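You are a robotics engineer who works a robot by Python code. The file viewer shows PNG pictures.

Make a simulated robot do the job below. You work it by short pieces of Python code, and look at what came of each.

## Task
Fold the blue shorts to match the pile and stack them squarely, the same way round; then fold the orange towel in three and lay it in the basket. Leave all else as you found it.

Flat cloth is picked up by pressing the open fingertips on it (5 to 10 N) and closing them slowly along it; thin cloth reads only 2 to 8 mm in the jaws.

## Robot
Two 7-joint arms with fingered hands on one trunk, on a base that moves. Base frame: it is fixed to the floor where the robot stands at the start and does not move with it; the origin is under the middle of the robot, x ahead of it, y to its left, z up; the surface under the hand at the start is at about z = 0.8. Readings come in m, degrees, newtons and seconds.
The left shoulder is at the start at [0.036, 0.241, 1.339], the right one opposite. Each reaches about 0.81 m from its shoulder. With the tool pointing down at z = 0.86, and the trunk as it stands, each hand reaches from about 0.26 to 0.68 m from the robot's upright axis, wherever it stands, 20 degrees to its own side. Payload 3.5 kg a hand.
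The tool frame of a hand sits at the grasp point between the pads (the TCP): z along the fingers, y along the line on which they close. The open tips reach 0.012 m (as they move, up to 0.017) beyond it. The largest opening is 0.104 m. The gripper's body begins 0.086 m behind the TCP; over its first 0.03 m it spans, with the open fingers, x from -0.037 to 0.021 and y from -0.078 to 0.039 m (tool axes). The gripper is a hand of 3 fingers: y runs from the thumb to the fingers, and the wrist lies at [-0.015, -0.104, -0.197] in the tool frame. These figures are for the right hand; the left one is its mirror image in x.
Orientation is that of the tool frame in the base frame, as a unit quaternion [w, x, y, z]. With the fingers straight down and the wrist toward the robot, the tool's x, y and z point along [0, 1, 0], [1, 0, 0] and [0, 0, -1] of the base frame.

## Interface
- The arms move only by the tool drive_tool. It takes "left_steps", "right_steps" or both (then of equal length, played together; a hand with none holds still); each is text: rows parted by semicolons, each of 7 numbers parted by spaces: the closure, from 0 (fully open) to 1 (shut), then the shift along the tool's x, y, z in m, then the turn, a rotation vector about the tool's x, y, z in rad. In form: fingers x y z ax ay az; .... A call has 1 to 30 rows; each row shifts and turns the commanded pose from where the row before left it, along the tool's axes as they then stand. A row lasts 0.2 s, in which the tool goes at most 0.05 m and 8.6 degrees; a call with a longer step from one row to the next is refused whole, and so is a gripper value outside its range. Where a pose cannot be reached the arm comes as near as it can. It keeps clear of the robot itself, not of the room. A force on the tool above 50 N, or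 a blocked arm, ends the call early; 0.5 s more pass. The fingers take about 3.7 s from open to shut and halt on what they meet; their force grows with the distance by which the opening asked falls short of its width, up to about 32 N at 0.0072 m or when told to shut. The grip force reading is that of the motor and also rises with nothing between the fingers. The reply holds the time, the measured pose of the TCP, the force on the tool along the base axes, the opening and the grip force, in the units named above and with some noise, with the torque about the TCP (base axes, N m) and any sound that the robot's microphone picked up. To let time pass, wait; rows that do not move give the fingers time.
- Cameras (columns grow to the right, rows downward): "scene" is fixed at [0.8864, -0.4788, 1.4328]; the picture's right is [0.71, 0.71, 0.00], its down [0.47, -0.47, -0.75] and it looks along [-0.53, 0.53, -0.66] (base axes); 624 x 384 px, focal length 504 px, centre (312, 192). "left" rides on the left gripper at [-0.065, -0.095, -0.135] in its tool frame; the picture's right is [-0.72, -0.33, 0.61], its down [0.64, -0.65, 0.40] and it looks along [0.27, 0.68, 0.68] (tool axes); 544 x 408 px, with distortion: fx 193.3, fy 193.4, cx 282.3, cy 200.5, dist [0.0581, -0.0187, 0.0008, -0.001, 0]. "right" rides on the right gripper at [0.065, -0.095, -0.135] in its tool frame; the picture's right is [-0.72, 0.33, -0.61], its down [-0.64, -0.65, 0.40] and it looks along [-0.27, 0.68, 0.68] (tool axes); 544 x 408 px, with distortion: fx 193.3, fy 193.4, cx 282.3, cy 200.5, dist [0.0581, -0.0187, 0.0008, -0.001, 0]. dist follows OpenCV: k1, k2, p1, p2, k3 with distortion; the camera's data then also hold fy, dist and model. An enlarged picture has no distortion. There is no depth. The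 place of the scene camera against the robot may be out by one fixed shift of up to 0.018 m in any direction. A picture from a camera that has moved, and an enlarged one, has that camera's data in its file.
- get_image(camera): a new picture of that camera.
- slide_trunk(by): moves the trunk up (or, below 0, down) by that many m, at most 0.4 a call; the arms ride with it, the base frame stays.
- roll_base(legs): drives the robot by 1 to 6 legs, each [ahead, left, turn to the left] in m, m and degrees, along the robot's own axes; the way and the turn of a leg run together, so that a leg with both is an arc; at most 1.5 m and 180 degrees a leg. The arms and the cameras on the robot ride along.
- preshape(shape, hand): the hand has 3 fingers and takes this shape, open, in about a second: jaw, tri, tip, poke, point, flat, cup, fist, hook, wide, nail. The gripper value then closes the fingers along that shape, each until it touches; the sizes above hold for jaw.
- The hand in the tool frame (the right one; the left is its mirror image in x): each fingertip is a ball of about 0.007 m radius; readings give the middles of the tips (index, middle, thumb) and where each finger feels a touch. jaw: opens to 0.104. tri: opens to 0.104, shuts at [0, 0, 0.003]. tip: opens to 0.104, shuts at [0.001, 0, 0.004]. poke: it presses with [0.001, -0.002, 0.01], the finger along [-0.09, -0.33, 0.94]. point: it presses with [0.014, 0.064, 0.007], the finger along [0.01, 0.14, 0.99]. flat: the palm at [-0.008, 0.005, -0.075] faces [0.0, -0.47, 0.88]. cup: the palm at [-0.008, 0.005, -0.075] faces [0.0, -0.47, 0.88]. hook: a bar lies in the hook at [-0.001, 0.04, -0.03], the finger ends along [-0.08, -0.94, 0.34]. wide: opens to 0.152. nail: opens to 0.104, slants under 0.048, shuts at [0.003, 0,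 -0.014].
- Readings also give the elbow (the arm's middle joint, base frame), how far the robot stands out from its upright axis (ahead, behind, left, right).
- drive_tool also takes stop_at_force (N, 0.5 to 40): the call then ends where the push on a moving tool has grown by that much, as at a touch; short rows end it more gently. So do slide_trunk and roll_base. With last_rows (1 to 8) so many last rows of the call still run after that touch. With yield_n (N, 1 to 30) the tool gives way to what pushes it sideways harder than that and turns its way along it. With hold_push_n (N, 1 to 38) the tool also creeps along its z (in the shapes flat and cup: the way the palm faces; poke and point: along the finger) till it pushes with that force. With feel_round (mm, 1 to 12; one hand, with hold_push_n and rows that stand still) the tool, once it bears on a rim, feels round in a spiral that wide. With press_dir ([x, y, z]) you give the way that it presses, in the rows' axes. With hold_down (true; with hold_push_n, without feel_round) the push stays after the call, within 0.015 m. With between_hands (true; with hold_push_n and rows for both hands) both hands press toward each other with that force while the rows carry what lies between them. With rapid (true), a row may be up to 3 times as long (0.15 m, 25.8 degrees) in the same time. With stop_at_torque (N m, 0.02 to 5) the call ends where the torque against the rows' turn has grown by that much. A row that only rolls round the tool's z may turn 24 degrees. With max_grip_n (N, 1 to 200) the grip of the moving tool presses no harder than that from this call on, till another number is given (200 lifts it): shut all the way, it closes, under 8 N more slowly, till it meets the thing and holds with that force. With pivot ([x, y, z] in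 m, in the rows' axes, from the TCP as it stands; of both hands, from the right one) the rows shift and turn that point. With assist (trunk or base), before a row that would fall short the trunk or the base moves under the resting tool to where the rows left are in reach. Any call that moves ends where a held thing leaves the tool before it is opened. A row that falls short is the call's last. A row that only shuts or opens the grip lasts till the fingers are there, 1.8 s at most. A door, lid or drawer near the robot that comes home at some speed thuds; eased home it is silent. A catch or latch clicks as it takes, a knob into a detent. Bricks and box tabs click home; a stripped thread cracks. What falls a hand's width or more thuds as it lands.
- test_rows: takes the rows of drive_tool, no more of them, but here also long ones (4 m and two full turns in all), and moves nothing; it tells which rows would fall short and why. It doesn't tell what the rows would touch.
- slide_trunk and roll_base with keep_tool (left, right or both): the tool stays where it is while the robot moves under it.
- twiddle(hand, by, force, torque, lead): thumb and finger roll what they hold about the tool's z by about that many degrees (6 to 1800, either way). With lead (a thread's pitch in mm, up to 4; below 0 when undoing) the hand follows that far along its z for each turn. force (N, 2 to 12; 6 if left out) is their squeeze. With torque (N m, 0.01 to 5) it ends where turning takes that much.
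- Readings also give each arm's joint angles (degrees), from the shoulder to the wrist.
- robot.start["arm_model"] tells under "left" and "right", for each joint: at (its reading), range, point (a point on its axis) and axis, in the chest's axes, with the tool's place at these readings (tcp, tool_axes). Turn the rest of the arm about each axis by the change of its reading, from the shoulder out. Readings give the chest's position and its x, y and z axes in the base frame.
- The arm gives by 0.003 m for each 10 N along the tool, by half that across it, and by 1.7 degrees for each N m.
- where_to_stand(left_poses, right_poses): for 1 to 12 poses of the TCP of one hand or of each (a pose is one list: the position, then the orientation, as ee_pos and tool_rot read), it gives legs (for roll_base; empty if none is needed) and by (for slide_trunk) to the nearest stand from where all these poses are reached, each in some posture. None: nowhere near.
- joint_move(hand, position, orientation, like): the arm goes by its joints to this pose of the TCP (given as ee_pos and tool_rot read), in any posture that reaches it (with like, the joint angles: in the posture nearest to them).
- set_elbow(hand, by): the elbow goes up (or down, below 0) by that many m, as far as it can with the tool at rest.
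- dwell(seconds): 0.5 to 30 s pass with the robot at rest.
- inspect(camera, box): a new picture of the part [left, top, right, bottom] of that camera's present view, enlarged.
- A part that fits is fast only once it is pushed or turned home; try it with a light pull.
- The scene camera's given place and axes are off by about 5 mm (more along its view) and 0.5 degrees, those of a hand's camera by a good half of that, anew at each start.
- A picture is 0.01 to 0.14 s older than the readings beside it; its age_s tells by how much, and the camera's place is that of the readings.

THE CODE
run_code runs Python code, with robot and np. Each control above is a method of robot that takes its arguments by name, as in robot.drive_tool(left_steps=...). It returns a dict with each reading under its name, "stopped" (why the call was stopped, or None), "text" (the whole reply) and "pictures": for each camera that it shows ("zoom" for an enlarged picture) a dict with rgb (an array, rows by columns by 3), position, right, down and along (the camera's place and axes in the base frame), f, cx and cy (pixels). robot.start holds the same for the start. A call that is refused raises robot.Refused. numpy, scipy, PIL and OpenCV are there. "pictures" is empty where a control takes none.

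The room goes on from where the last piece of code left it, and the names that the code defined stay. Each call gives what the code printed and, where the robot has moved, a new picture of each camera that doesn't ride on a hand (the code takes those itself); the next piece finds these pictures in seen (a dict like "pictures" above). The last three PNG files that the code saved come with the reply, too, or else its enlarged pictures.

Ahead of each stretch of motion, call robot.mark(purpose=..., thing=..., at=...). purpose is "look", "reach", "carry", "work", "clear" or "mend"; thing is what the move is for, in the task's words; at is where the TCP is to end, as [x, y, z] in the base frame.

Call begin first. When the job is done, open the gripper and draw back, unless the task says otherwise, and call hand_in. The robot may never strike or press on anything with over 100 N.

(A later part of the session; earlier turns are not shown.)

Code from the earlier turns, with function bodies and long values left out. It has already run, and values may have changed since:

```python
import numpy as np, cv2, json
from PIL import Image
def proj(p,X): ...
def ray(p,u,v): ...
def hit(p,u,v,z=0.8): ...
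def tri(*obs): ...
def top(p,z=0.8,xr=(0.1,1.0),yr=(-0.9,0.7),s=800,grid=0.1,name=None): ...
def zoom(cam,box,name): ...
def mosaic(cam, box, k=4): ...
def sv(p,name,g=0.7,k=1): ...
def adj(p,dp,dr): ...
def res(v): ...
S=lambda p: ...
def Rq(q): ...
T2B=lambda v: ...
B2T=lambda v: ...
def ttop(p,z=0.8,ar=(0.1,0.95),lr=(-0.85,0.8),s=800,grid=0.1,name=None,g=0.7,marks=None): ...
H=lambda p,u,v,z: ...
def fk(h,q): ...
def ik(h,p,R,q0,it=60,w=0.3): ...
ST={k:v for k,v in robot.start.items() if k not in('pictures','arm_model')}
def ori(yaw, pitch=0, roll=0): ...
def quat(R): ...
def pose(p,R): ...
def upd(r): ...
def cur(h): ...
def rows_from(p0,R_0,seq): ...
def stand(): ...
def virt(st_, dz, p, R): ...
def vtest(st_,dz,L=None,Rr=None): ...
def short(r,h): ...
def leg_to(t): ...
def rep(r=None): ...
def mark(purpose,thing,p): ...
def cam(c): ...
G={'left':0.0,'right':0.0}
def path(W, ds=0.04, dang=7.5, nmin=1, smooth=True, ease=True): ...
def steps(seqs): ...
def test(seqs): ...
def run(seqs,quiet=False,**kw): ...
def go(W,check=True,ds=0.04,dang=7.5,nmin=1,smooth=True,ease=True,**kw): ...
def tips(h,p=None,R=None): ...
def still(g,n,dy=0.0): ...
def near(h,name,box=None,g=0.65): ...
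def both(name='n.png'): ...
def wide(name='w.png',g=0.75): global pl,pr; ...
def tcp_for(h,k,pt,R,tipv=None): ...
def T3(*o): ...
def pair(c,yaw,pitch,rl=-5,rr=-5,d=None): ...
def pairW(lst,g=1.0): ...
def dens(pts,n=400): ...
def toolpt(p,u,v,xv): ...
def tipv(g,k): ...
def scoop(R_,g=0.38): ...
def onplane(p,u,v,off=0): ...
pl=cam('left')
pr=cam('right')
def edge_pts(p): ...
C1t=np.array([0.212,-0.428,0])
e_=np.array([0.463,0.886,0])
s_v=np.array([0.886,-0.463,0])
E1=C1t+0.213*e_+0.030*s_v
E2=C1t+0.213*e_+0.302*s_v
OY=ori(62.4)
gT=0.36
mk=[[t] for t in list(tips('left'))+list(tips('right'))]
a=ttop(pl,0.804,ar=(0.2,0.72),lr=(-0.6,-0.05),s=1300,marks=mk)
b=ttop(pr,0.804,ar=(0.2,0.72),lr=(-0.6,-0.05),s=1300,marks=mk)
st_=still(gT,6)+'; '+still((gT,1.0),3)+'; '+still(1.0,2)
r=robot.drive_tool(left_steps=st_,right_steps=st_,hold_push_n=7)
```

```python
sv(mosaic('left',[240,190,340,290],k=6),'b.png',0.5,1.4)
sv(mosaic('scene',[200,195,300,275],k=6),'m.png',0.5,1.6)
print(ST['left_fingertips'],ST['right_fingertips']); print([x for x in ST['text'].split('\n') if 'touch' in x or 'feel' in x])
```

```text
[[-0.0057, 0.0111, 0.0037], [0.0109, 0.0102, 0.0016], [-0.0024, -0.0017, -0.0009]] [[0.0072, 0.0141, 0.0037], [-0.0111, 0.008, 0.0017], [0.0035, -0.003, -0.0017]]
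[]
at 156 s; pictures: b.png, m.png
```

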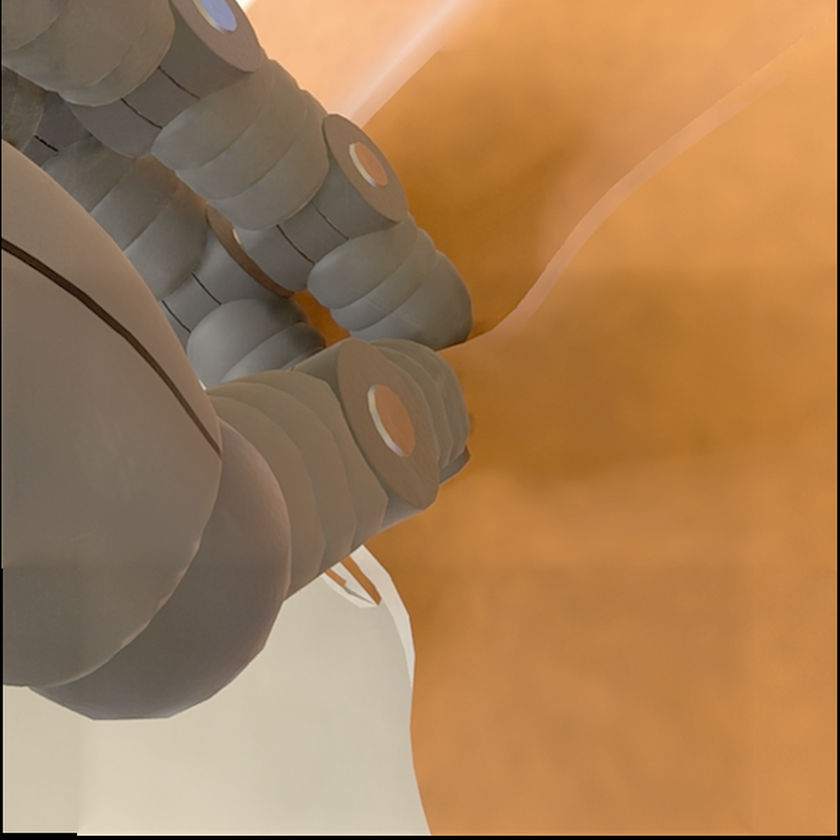

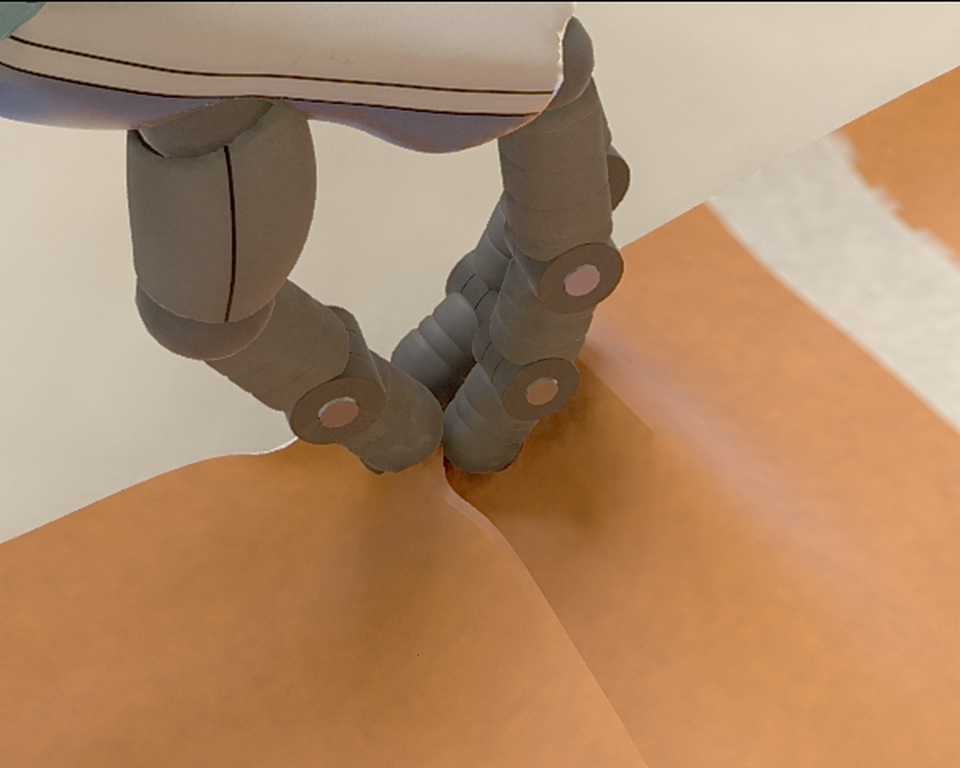

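```python
mark('mend','orange towel',E1+[0,0,0.815])
r=robot.drive_tool(left_steps=still((1.0,0.42),2),hold_push_n=5); G['left']=0.42; upd(r)
pR_,RR_=cur('right')
r=go({'right':[(1,pR_+[0,0,0.025],RR_)]},ds=0.015)
sv(mosaic('left',[230,150,400,320],k=4),'b.png',0.6)
sv(mosaic('scene',[150,170,420,384],k=4),'m.png',0.6)
```

```text
stopped: None  t= 159.8
["right joints allow a turn about the tool's z of: [140.0, -40.0]"]
left [ 0.3377 -0.2527  0.8141] z [ 0. -0. -1.] y [0.46 0.89 0.  ] w 0.0205 gf 0.7 F [0.3 2.6 7.2] elb [ 0.2  -0.07  1.06] q [  78   -4 -100   91   46 -112  140]
right [ 0.5782 -0.3784  0.8348] z [-0.  0. -1.] y [ 0.46  0.89 -0.  ] w 0.007 gf 31.8 F [ 0.2 -0.  -0.6] elb [ 0.34 -0.66  1.08] q [ 76  40 -78  72  86 -46 -19]
stand [-0.075 -0.361 17.4  ] chest [-0.024 -0.344  1.171] [0.134 0.082 0.988] [0.67, 0.24, 0.3, 0.48]
at 160 s; pictures: scene, b.png, m.png
```

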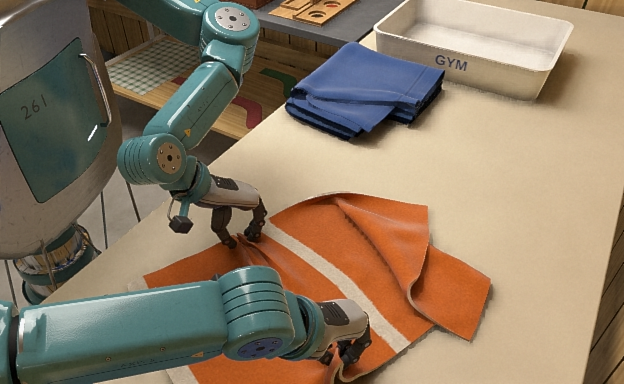

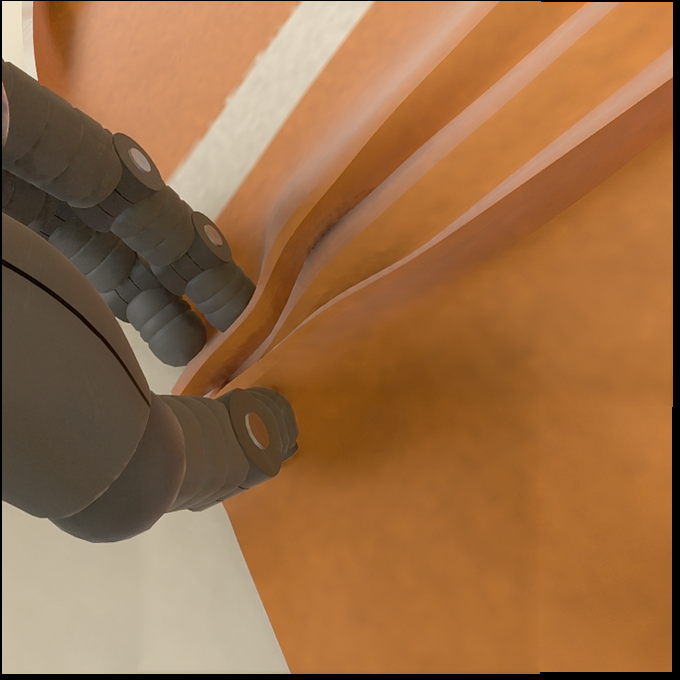

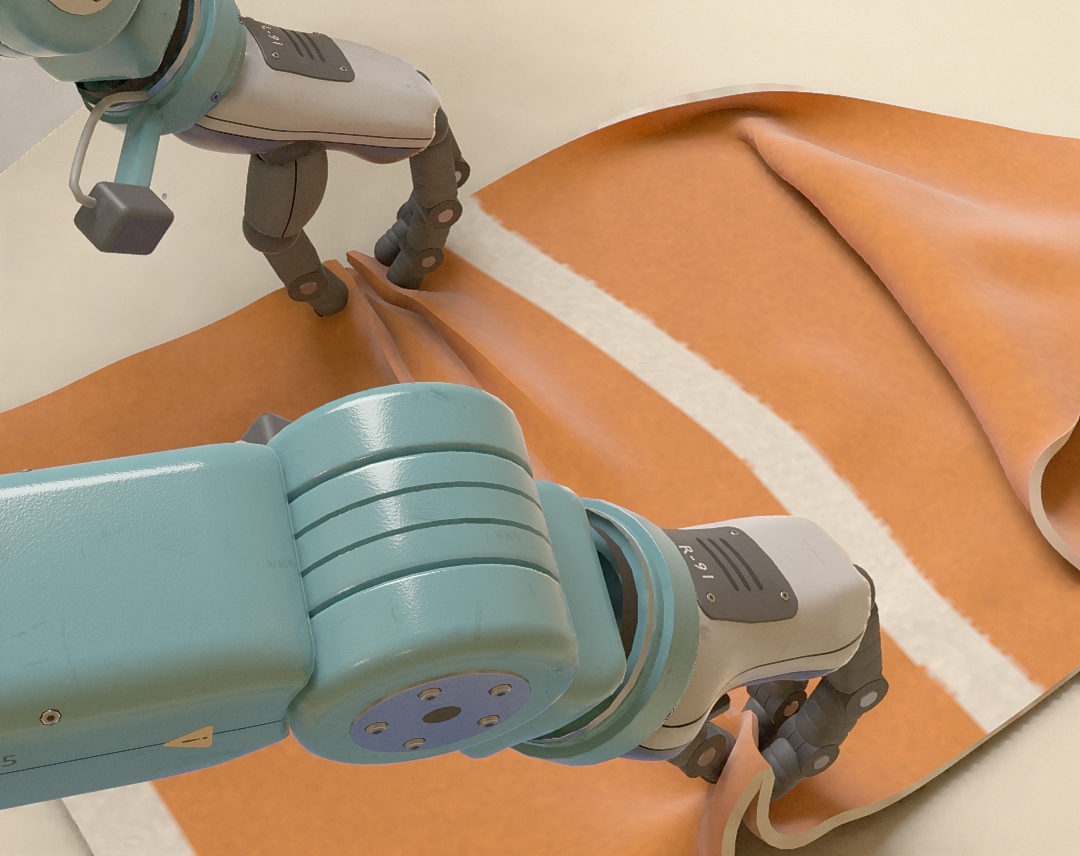

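```python
r=robot.dwell(seconds=0.5); rep(r); print(ST['left_fingertips'])
pl=cam('left'); s_=cam('scene')
mk=[[t] for t in list(tips('left'))+list(tips('right'))]
a=ttop(pl,0.804,ar=(0.2,0.72),lr=(-0.55,-0.0),s=1300,marks=mk); b=ttop(s_,0.804,ar=(0.2,0.72),lr=(-0.55,0.0),s=1300,marks=mk)
Image.fromarray(np.hstack([a,b])).save('tt.png')
```

```text
stopped: None  t= 160.5
left [ 0.3377 -0.2528  0.8142] z [ 0. -0. -1.] y [0.46 0.89 0.  ] w 0.0203 gf 0.4 F [0.3 2.5 7.4] elb [ 0.2  -0.07  1.06] q [  78   -4 -100   91   46 -112  140]
right [ 0.5784 -0.3787  0.8348] z [-0.  0. -1.] y [ 0.47  0.88 -0.  ] w 0.007 gf 31.2 F [-0.1  0.1 -0.7] elb [ 0.34 -0.66  1.08] q [ 76  40 -78  72  86 -46 -20]
stand [-0.075 -0.361 17.4  ] chest [-0.024 -0.344  1.171] [0.134 0.082 0.988] [0.67, 0.24, 0.3, 0.48]
[[-0.006, 0.0127, 0.0042], [0.0113, 0.0161, 0.0038], [-0.0004, -0.0174, 0.0017]]
at 161 s; pictures: scene, tt.png
```

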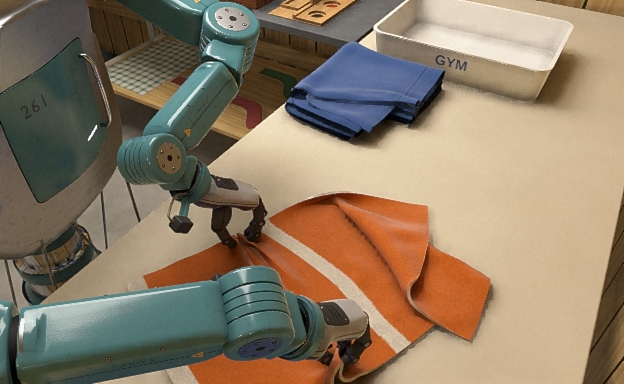

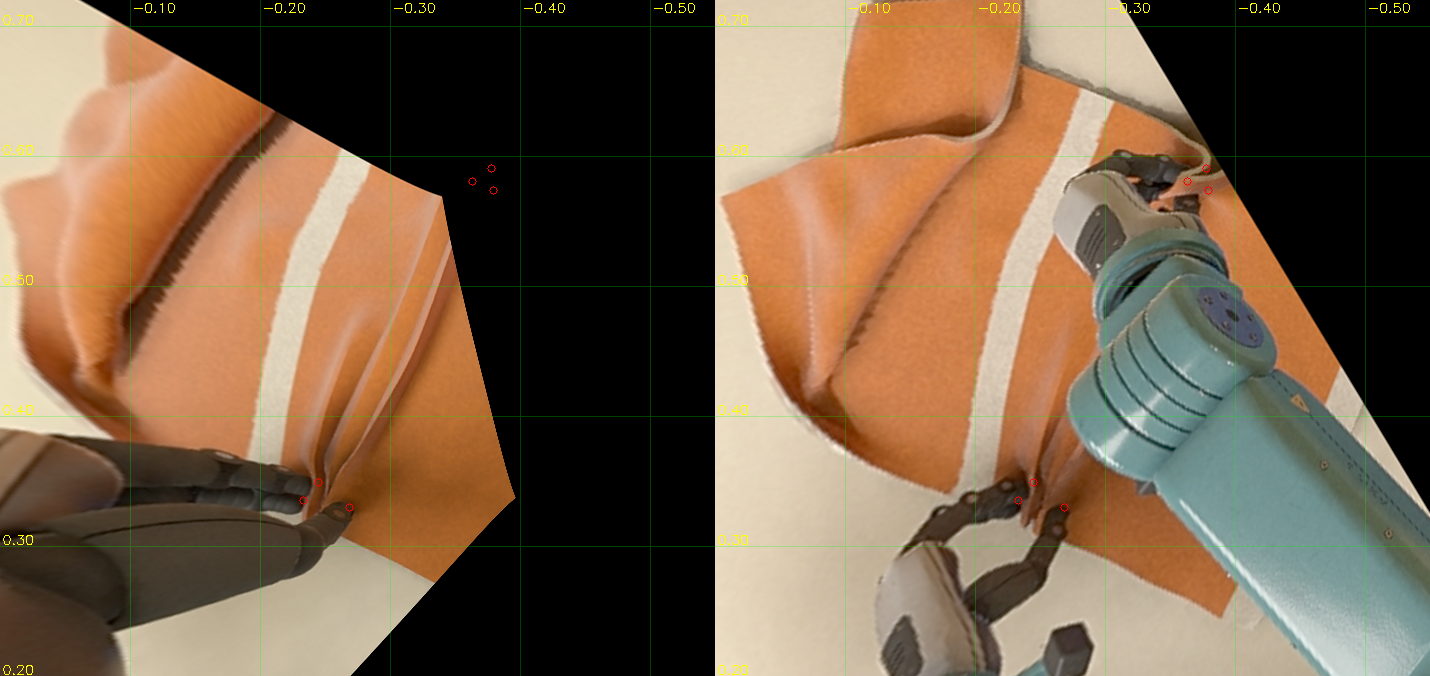

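```python
print(G, cur('left'), cur('right'))
print(ST.keys() if hasattr(ST,'keys') else ST)
wide()
```

```text
{'left': 0.42, 'right': np.float64(1.0)} (array([ 0.33771316, -0.25276673,  0.8142    ]), array([[-8.88624337e-01,  4.58620522e-01,  3.74233572e-03],
       [ 4.58618558e-01,  8.88632100e-01, -1.41777632e-03],
       [-3.97578097e-03,  4.56434069e-04, -9.99991992e-01]])) (array([ 0.57838626, -0.378652  ,  0.8348    ]), array([[-8.84956805e-01,  4.65669374e-01, -1.86747448e-03],
       [ 4.65668883e-01,  8.84958744e-01,  7.15988187e-04],
       [ 1.98605164e-03, -2.36006136e-04, -9.99998000e-01]]))
dict_keys(['stopped', 'text', 'time', 'left_ee_pos', 'left_tool_rot', 'left_ft_force', 'left_wrist_torque', 'left_width', 'left_finger_force', 'left_shape', 'left_fingertips', 'left_joint angles', 'left_elbow', 'right_ee_pos', 'right_tool_rot', 'right_ft_force', 'right_wrist_torque', 'right_width', 'right_finger_force', 'right_shape', 'right_fingertips', 'right_joint angles', 'right_elbow', 'trunk travel left (down, up)', 'robot x, y, heading', 'stands out', 'chest position', 'chest axes', "left joints allow a turn about the tool's z of", "right joints allow a turn about the tool's z of", 'left_mean force', 'right_mean force'])
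at 161 s; pictures: w.png
```

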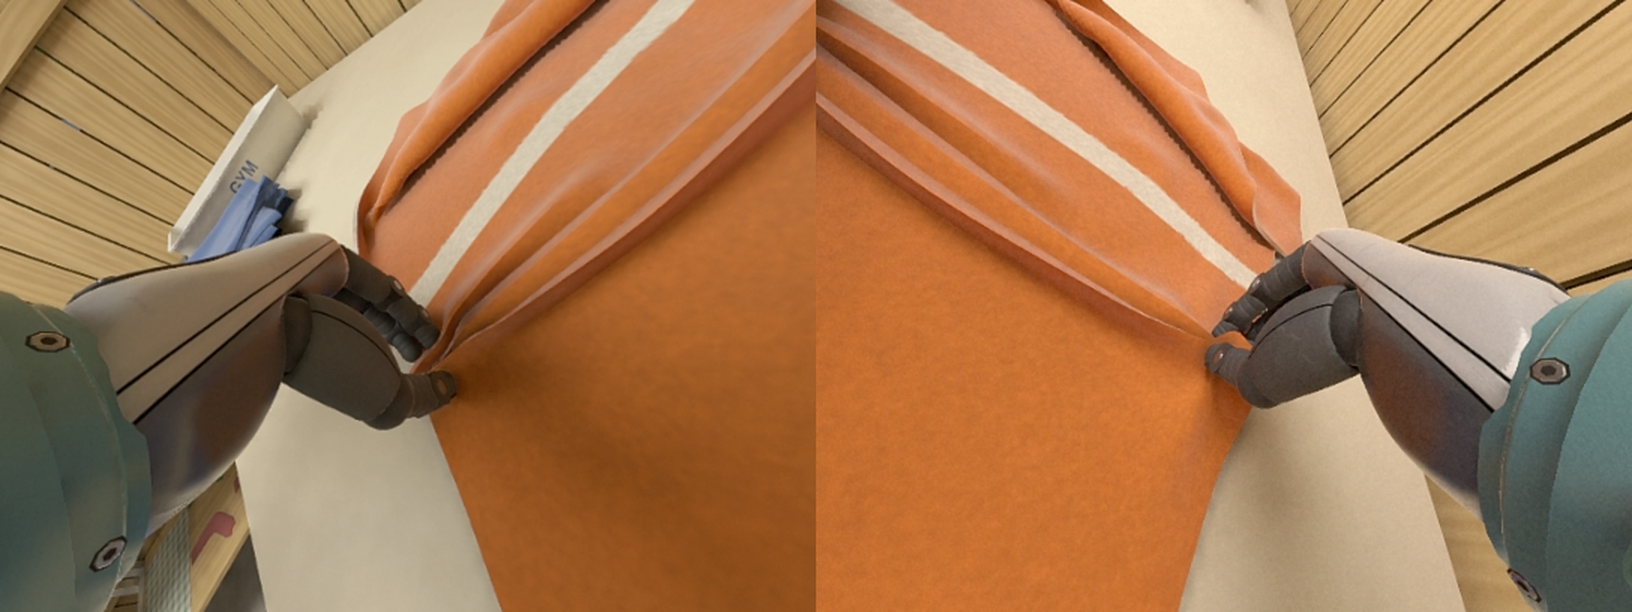

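```python
print(ST['text'])
z=robot.inspect(camera='left',box=[220,170,380,290])['pictures']['zoom']; sv(z,'z.png',0.7,1.6)
ps=S(mosaic('scene',(60,100,380,384),3)); sv(ps,'s.png',0.7,1.2)
ttop(pl,0.803,ar=(0.15,0.75),lr=(-0.6,0.1),s=1400,grid=0.05,name='t.png',marks=[[t] for t in tips('left')])
```

```text
time: 160.5
left_ee_pos: [0.3894, -0.1622, 0.8142]
left_tool_rot: [0.002, 0.114, 0.993, 0.0]
left_ft_force: [-0.3, 2.5, 7.4]
left_mean force: [-0.29, 2.39, 7.16]
left_wrist_torque: [-0.13, 0.05, -0.04]
left_width: 0.0203
left_finger_force: 0.4
left_shape: jaw
left_fingertips: [[-0.006, 0.0127, 0.0042], [0.0113, 0.0161, 0.0038], [-0.0004, -0.0174, 0.0017]]
left_joint angles: [78.5, -3.9, -99.9, 90.7, 46.2, -111.7, 140.2]
left_elbow: [0.215, -0.02, 1.058]
right_ee_pos: [0.6536, -0.2252, 0.8348]
right_tool_rot: [-0.001, 0.118, 0.993, 0.0]
right_ft_force: [-0.1, 0.1, -0.7]
right_mean force: [0.06, 0.13, -0.55]
right_wrist_torque: [0.04, 0.02, 0.02]
right_width: 0.007
right_finger_force: 31.2
right_shape: jaw
right_fingertips: [[0.0054, 0.0146, 0.0042], [-0.0105, 0.0066, 0.0017], [0.0036, -0.0029, -0.0003]]
right_joint angles: [76.5, 40.3, -78.1, 71.9, 86.5, -46.4, -19.5]
right_elbow: [0.493, -0.561, 1.078]
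trunk travel left (down, up): [-0.265, 0.489]
robot x, y, heading: [0.0161, -0.3683, 31.6]
stands out: [0.67, 0.24, 0.3, 0.48]
chest position: [0.0614, -0.3396, 1.1709]
chest axes: [[0.8412, 0.5175, -0.1569], [-0.5241, 0.8517, -0.0002], [0.1335, 0.0824, 0.9876]]
at 161 s; pictures: z.png, s.png, t.png
```

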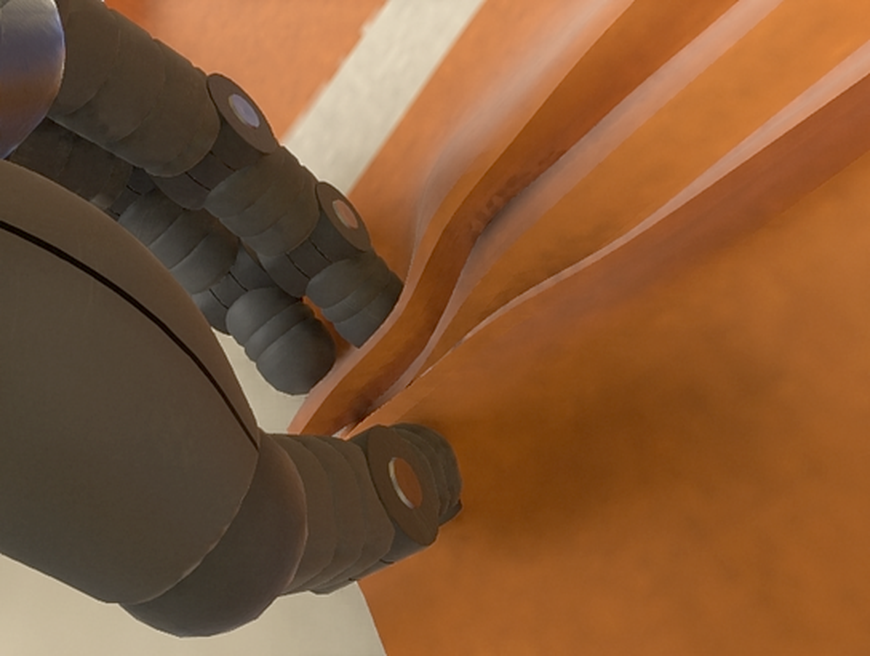

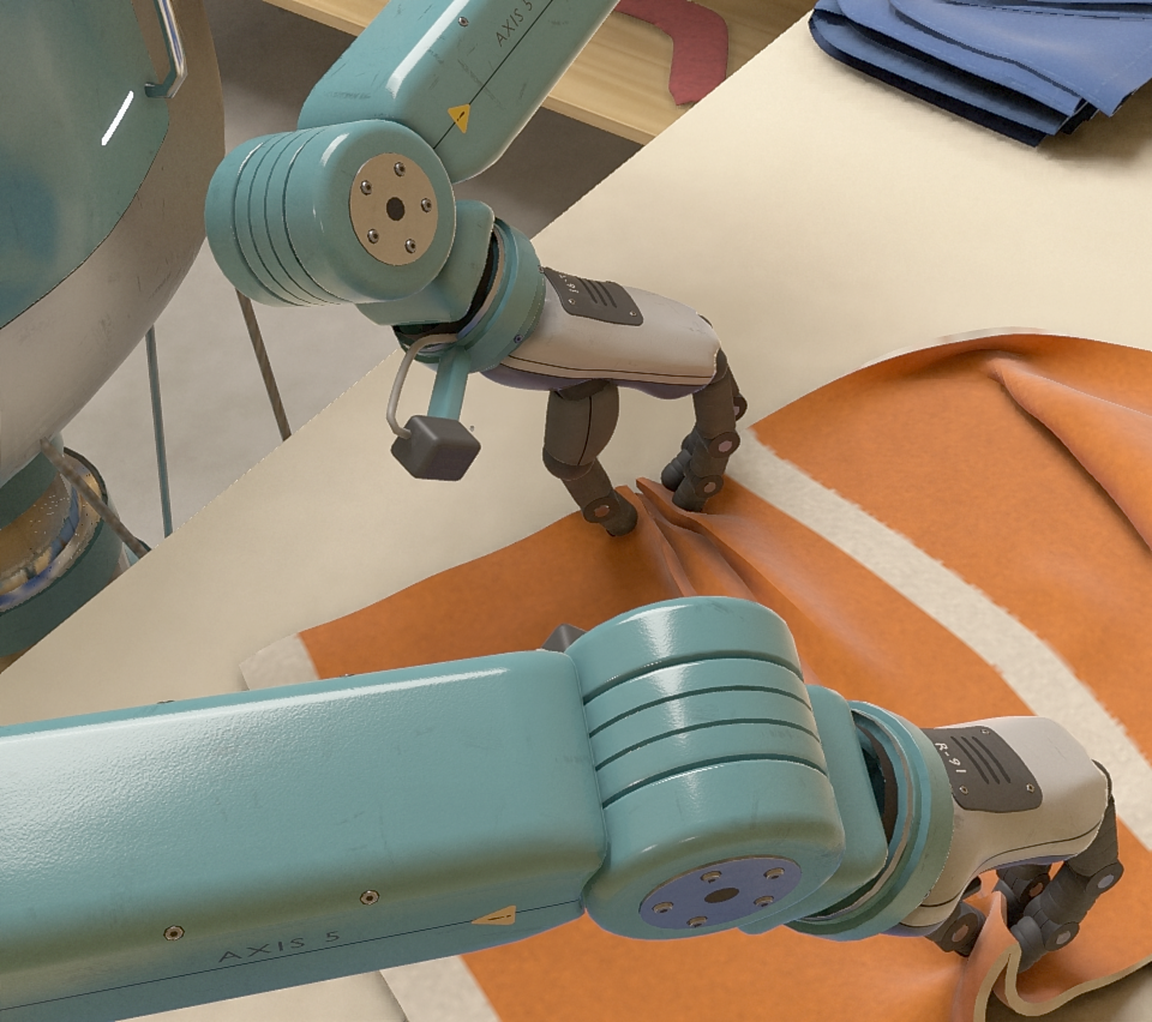

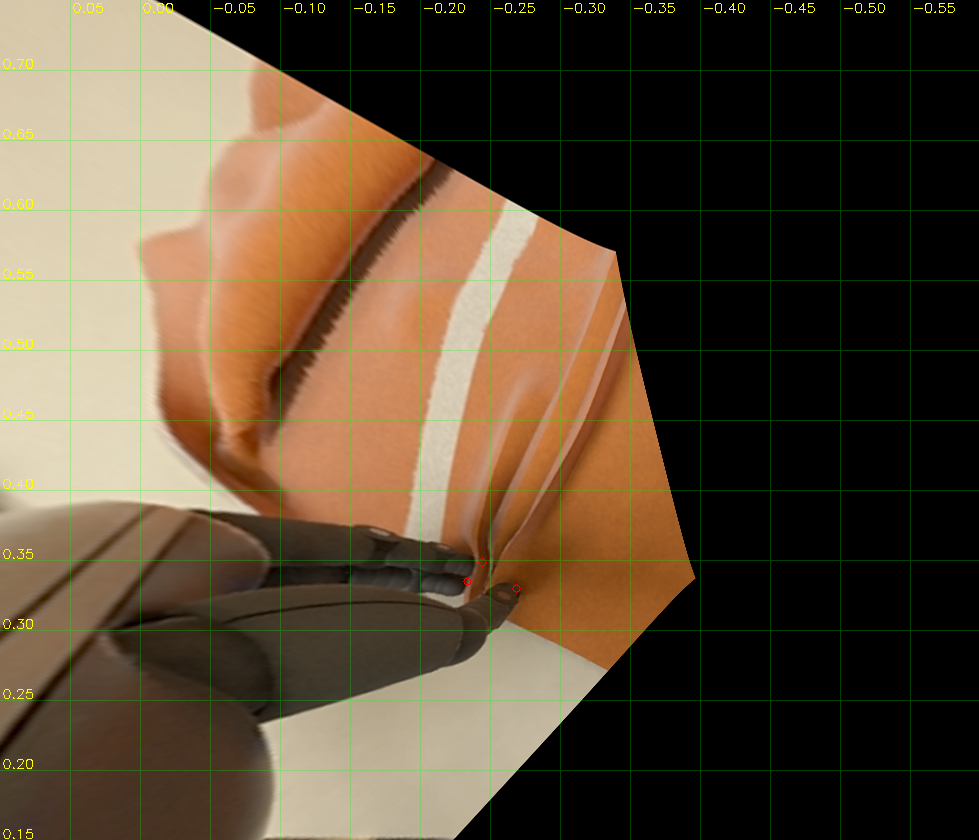

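```python
p,R=cur('left')
R15=ori(62.4,-14)
e3=np.array([e_[0],e_[1],0.]); s3=np.array([s_v[0],s_v[1],0.])
tgt=p+np.array([0,0,0.020])+e3*(-0.008)+s3*0.006
mark('mend','orange towel',tgt)
G['left']=0.36
r=go({'left':[(0.36,p+np.array([0,0,0.008]),R),(0.36,tgt,R15)]},ds=0.01,dang=3,nmin=8)
print(tips('left').round(4)); print(ST['left_fingertips'])
z=robot.inspect(camera='left',box=[200,130,420,295])['pictures']['zoom']; sv(z,'z.png',0.7,1.6)
```

```text
stopped: None  t= 162.5
["left joints allow a turn about the tool's z of: [100.0, -60.0]"]
left [ 0.3386 -0.2631  0.8318] z [-0.12 -0.22 -0.97] y [ 0.45  0.86 -0.25] w 0.0659 gf 0.0 F [ 0.6  1.1 -0.3] elb [ 0.2  -0.04  1.07] q [  81    2  -94   93   56 -104  136]
right [ 0.5786 -0.3786  0.8345] z [-0.  0. -1.] y [ 0.46  0.89 -0.  ] w 0.007 gf 31.8 F [ 0.1 -0.2 -0.8] elb [ 0.34 -0.66  1.08] q [ 76  40 -78  72  87 -46 -20]
stand [-0.075 -0.361 17.4  ] chest [-0.023 -0.344  1.171] [0.134 0.082 0.988] [0.67, 0.24, 0.3, 0.48]
[[ 0.3617 -0.2321  0.8176]
 [ 0.3469 -0.2242  0.8173]
 [ 0.3186 -0.2994  0.84  ]]
[[-0.0059, 0.0405, 0.0043], [0.0109, 0.0407, 0.0046], [0.0007, -0.0422, 0.0023]]
at 163 s; pictures: scene, z.png
```

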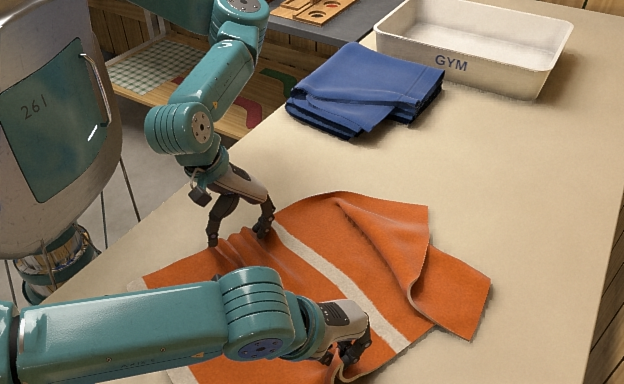

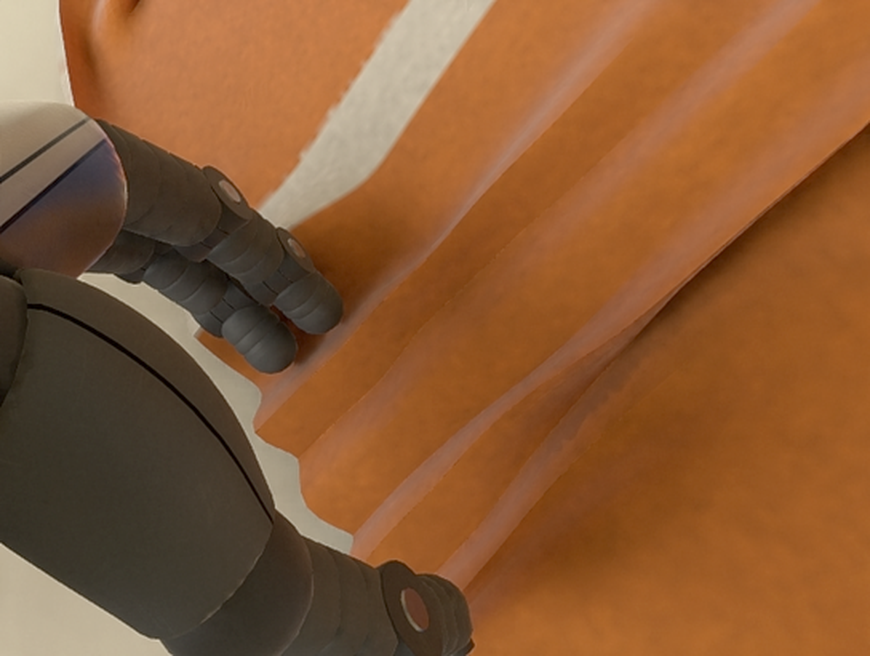

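```python
wide()
ps=S(mosaic('scene',(100,160,380,384),4)); sv(ps,'s.png',0.7,1.1)
a=ttop(pl,0.803,ar=(0.15,0.65),lr=(-0.5,-0.0),s=1600,grid=0.05,marks=[[t] for t in tips('left')])
b=ttop(ps,0.803,ar=(0.15,0.65),lr=(-0.5,-0.0),s=1600,grid=0.05,marks=[[t] for t in tips('left')])
Image.fromarray(np.hstack([a,b])).save('t.png')
```

```text
at 163 s; pictures: w.png, s.png, t.png
```

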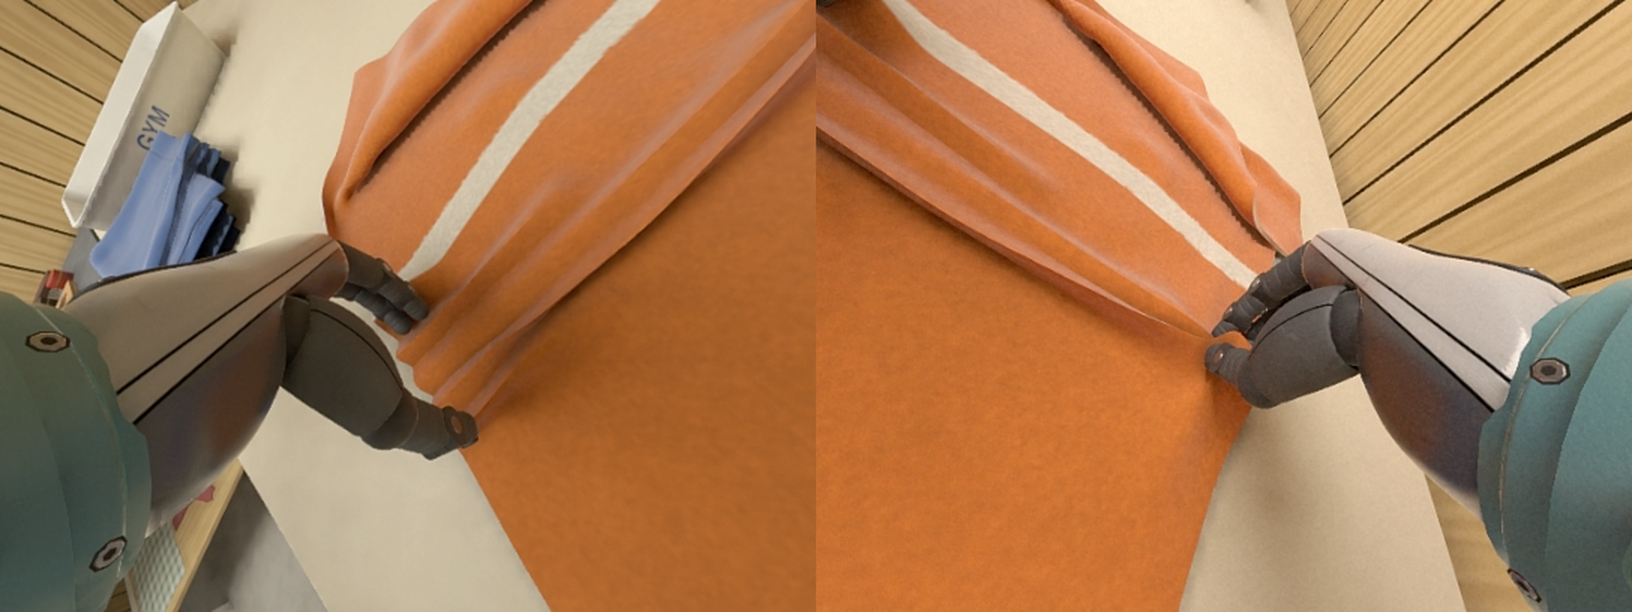

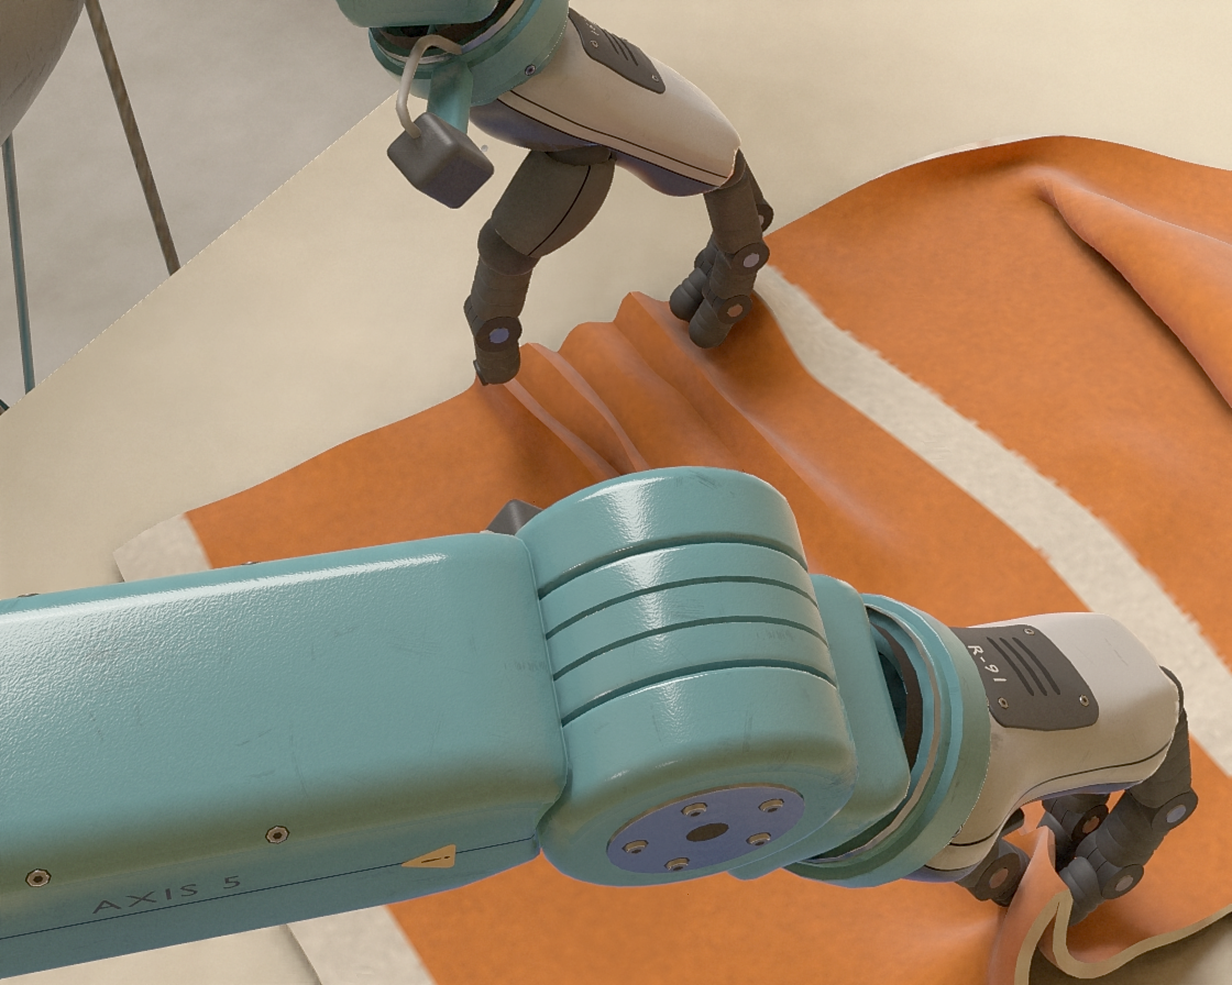

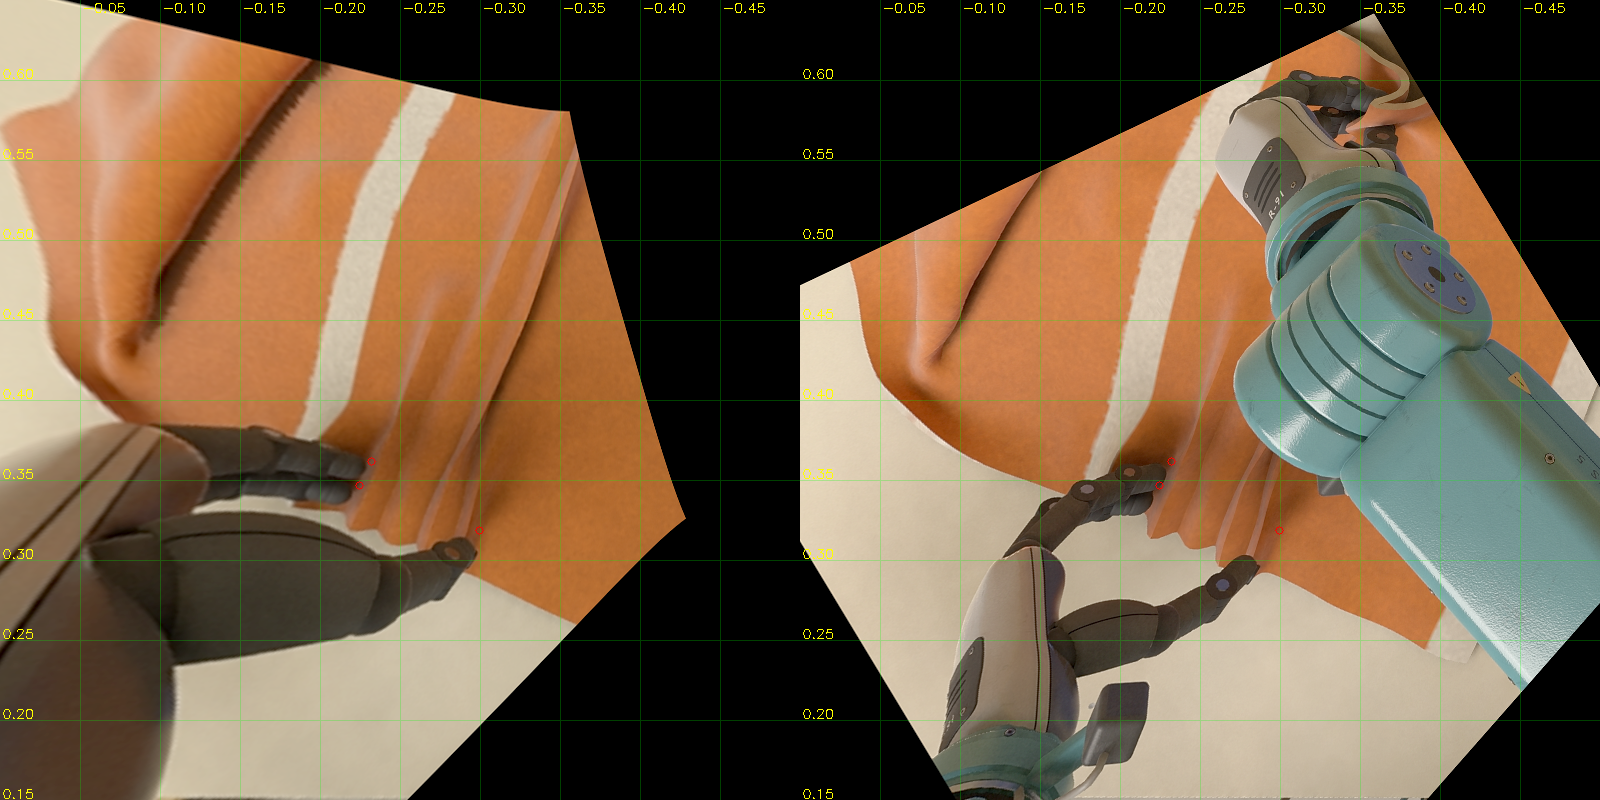

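```python
p,R=cur('left')
d=np.array([0.41,0.912,0])
p1=p+np.array([0,0,-0.0062])+d*0.006+s3*0.004
p2=p1+d*0.068
mark('mend','orange towel',p2)
r=go({'left':[(0.36,p1,R),(0.36,p2,R)]},ds=0.012,nmin=8,smooth=False)
print(tips('left').round(4))
wide()
ps=S(mosaic('scene',(100,160,380,384),4)); sv(ps,'s.png',0.7,1.1)
a=ttop(pl,0.803,ar=(0.15,0.65),lr=(-0.5,-0.0),s=1600,grid=0.05,marks=[[t] for t in tips('left')])
b=ttop(ps,0.803,ar=(0.15,0.65),lr=(-0.5,-0.0),s=1600,grid=0.05,marks=[[t] for t in tips('left')])
Image.fromarray(np.hstack([a,b])).save('t.png')
```

```text
stopped: None  t= 164.6
["left joints allow a turn about the tool's z of: [90.0, -80.0]"]
left [ 0.3728 -0.1975  0.8257] z [-0.12 -0.22 -0.97] y [ 0.45  0.86 -0.25] w 0.0662 gf 0.0 F [0.  0.1 0.6] elb [0.19 0.   1.08] q [ 83  10 -94  91  56 -97 127]
right [ 0.5786 -0.3786  0.8344] z [-0.  0. -1.] y [ 0.46  0.89 -0.  ] w 0.007 gf 31.8 F [ 0.2  0.  -0.8] elb [ 0.34 -0.66  1.08] q [ 76  40 -78  72  86 -46 -20]
stand [-0.08  -0.358 17.6  ] chest [-0.023 -0.344  1.171] [0.134 0.082 0.988] [0.67, 0.24, 0.32, 0.48]
[[ 0.3959 -0.1665  0.8115]
 [ 0.3811 -0.1585  0.8112]
 [ 0.3529 -0.2338  0.8339]]
at 165 s; pictures: scene, w.png, s.png, t.png
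```

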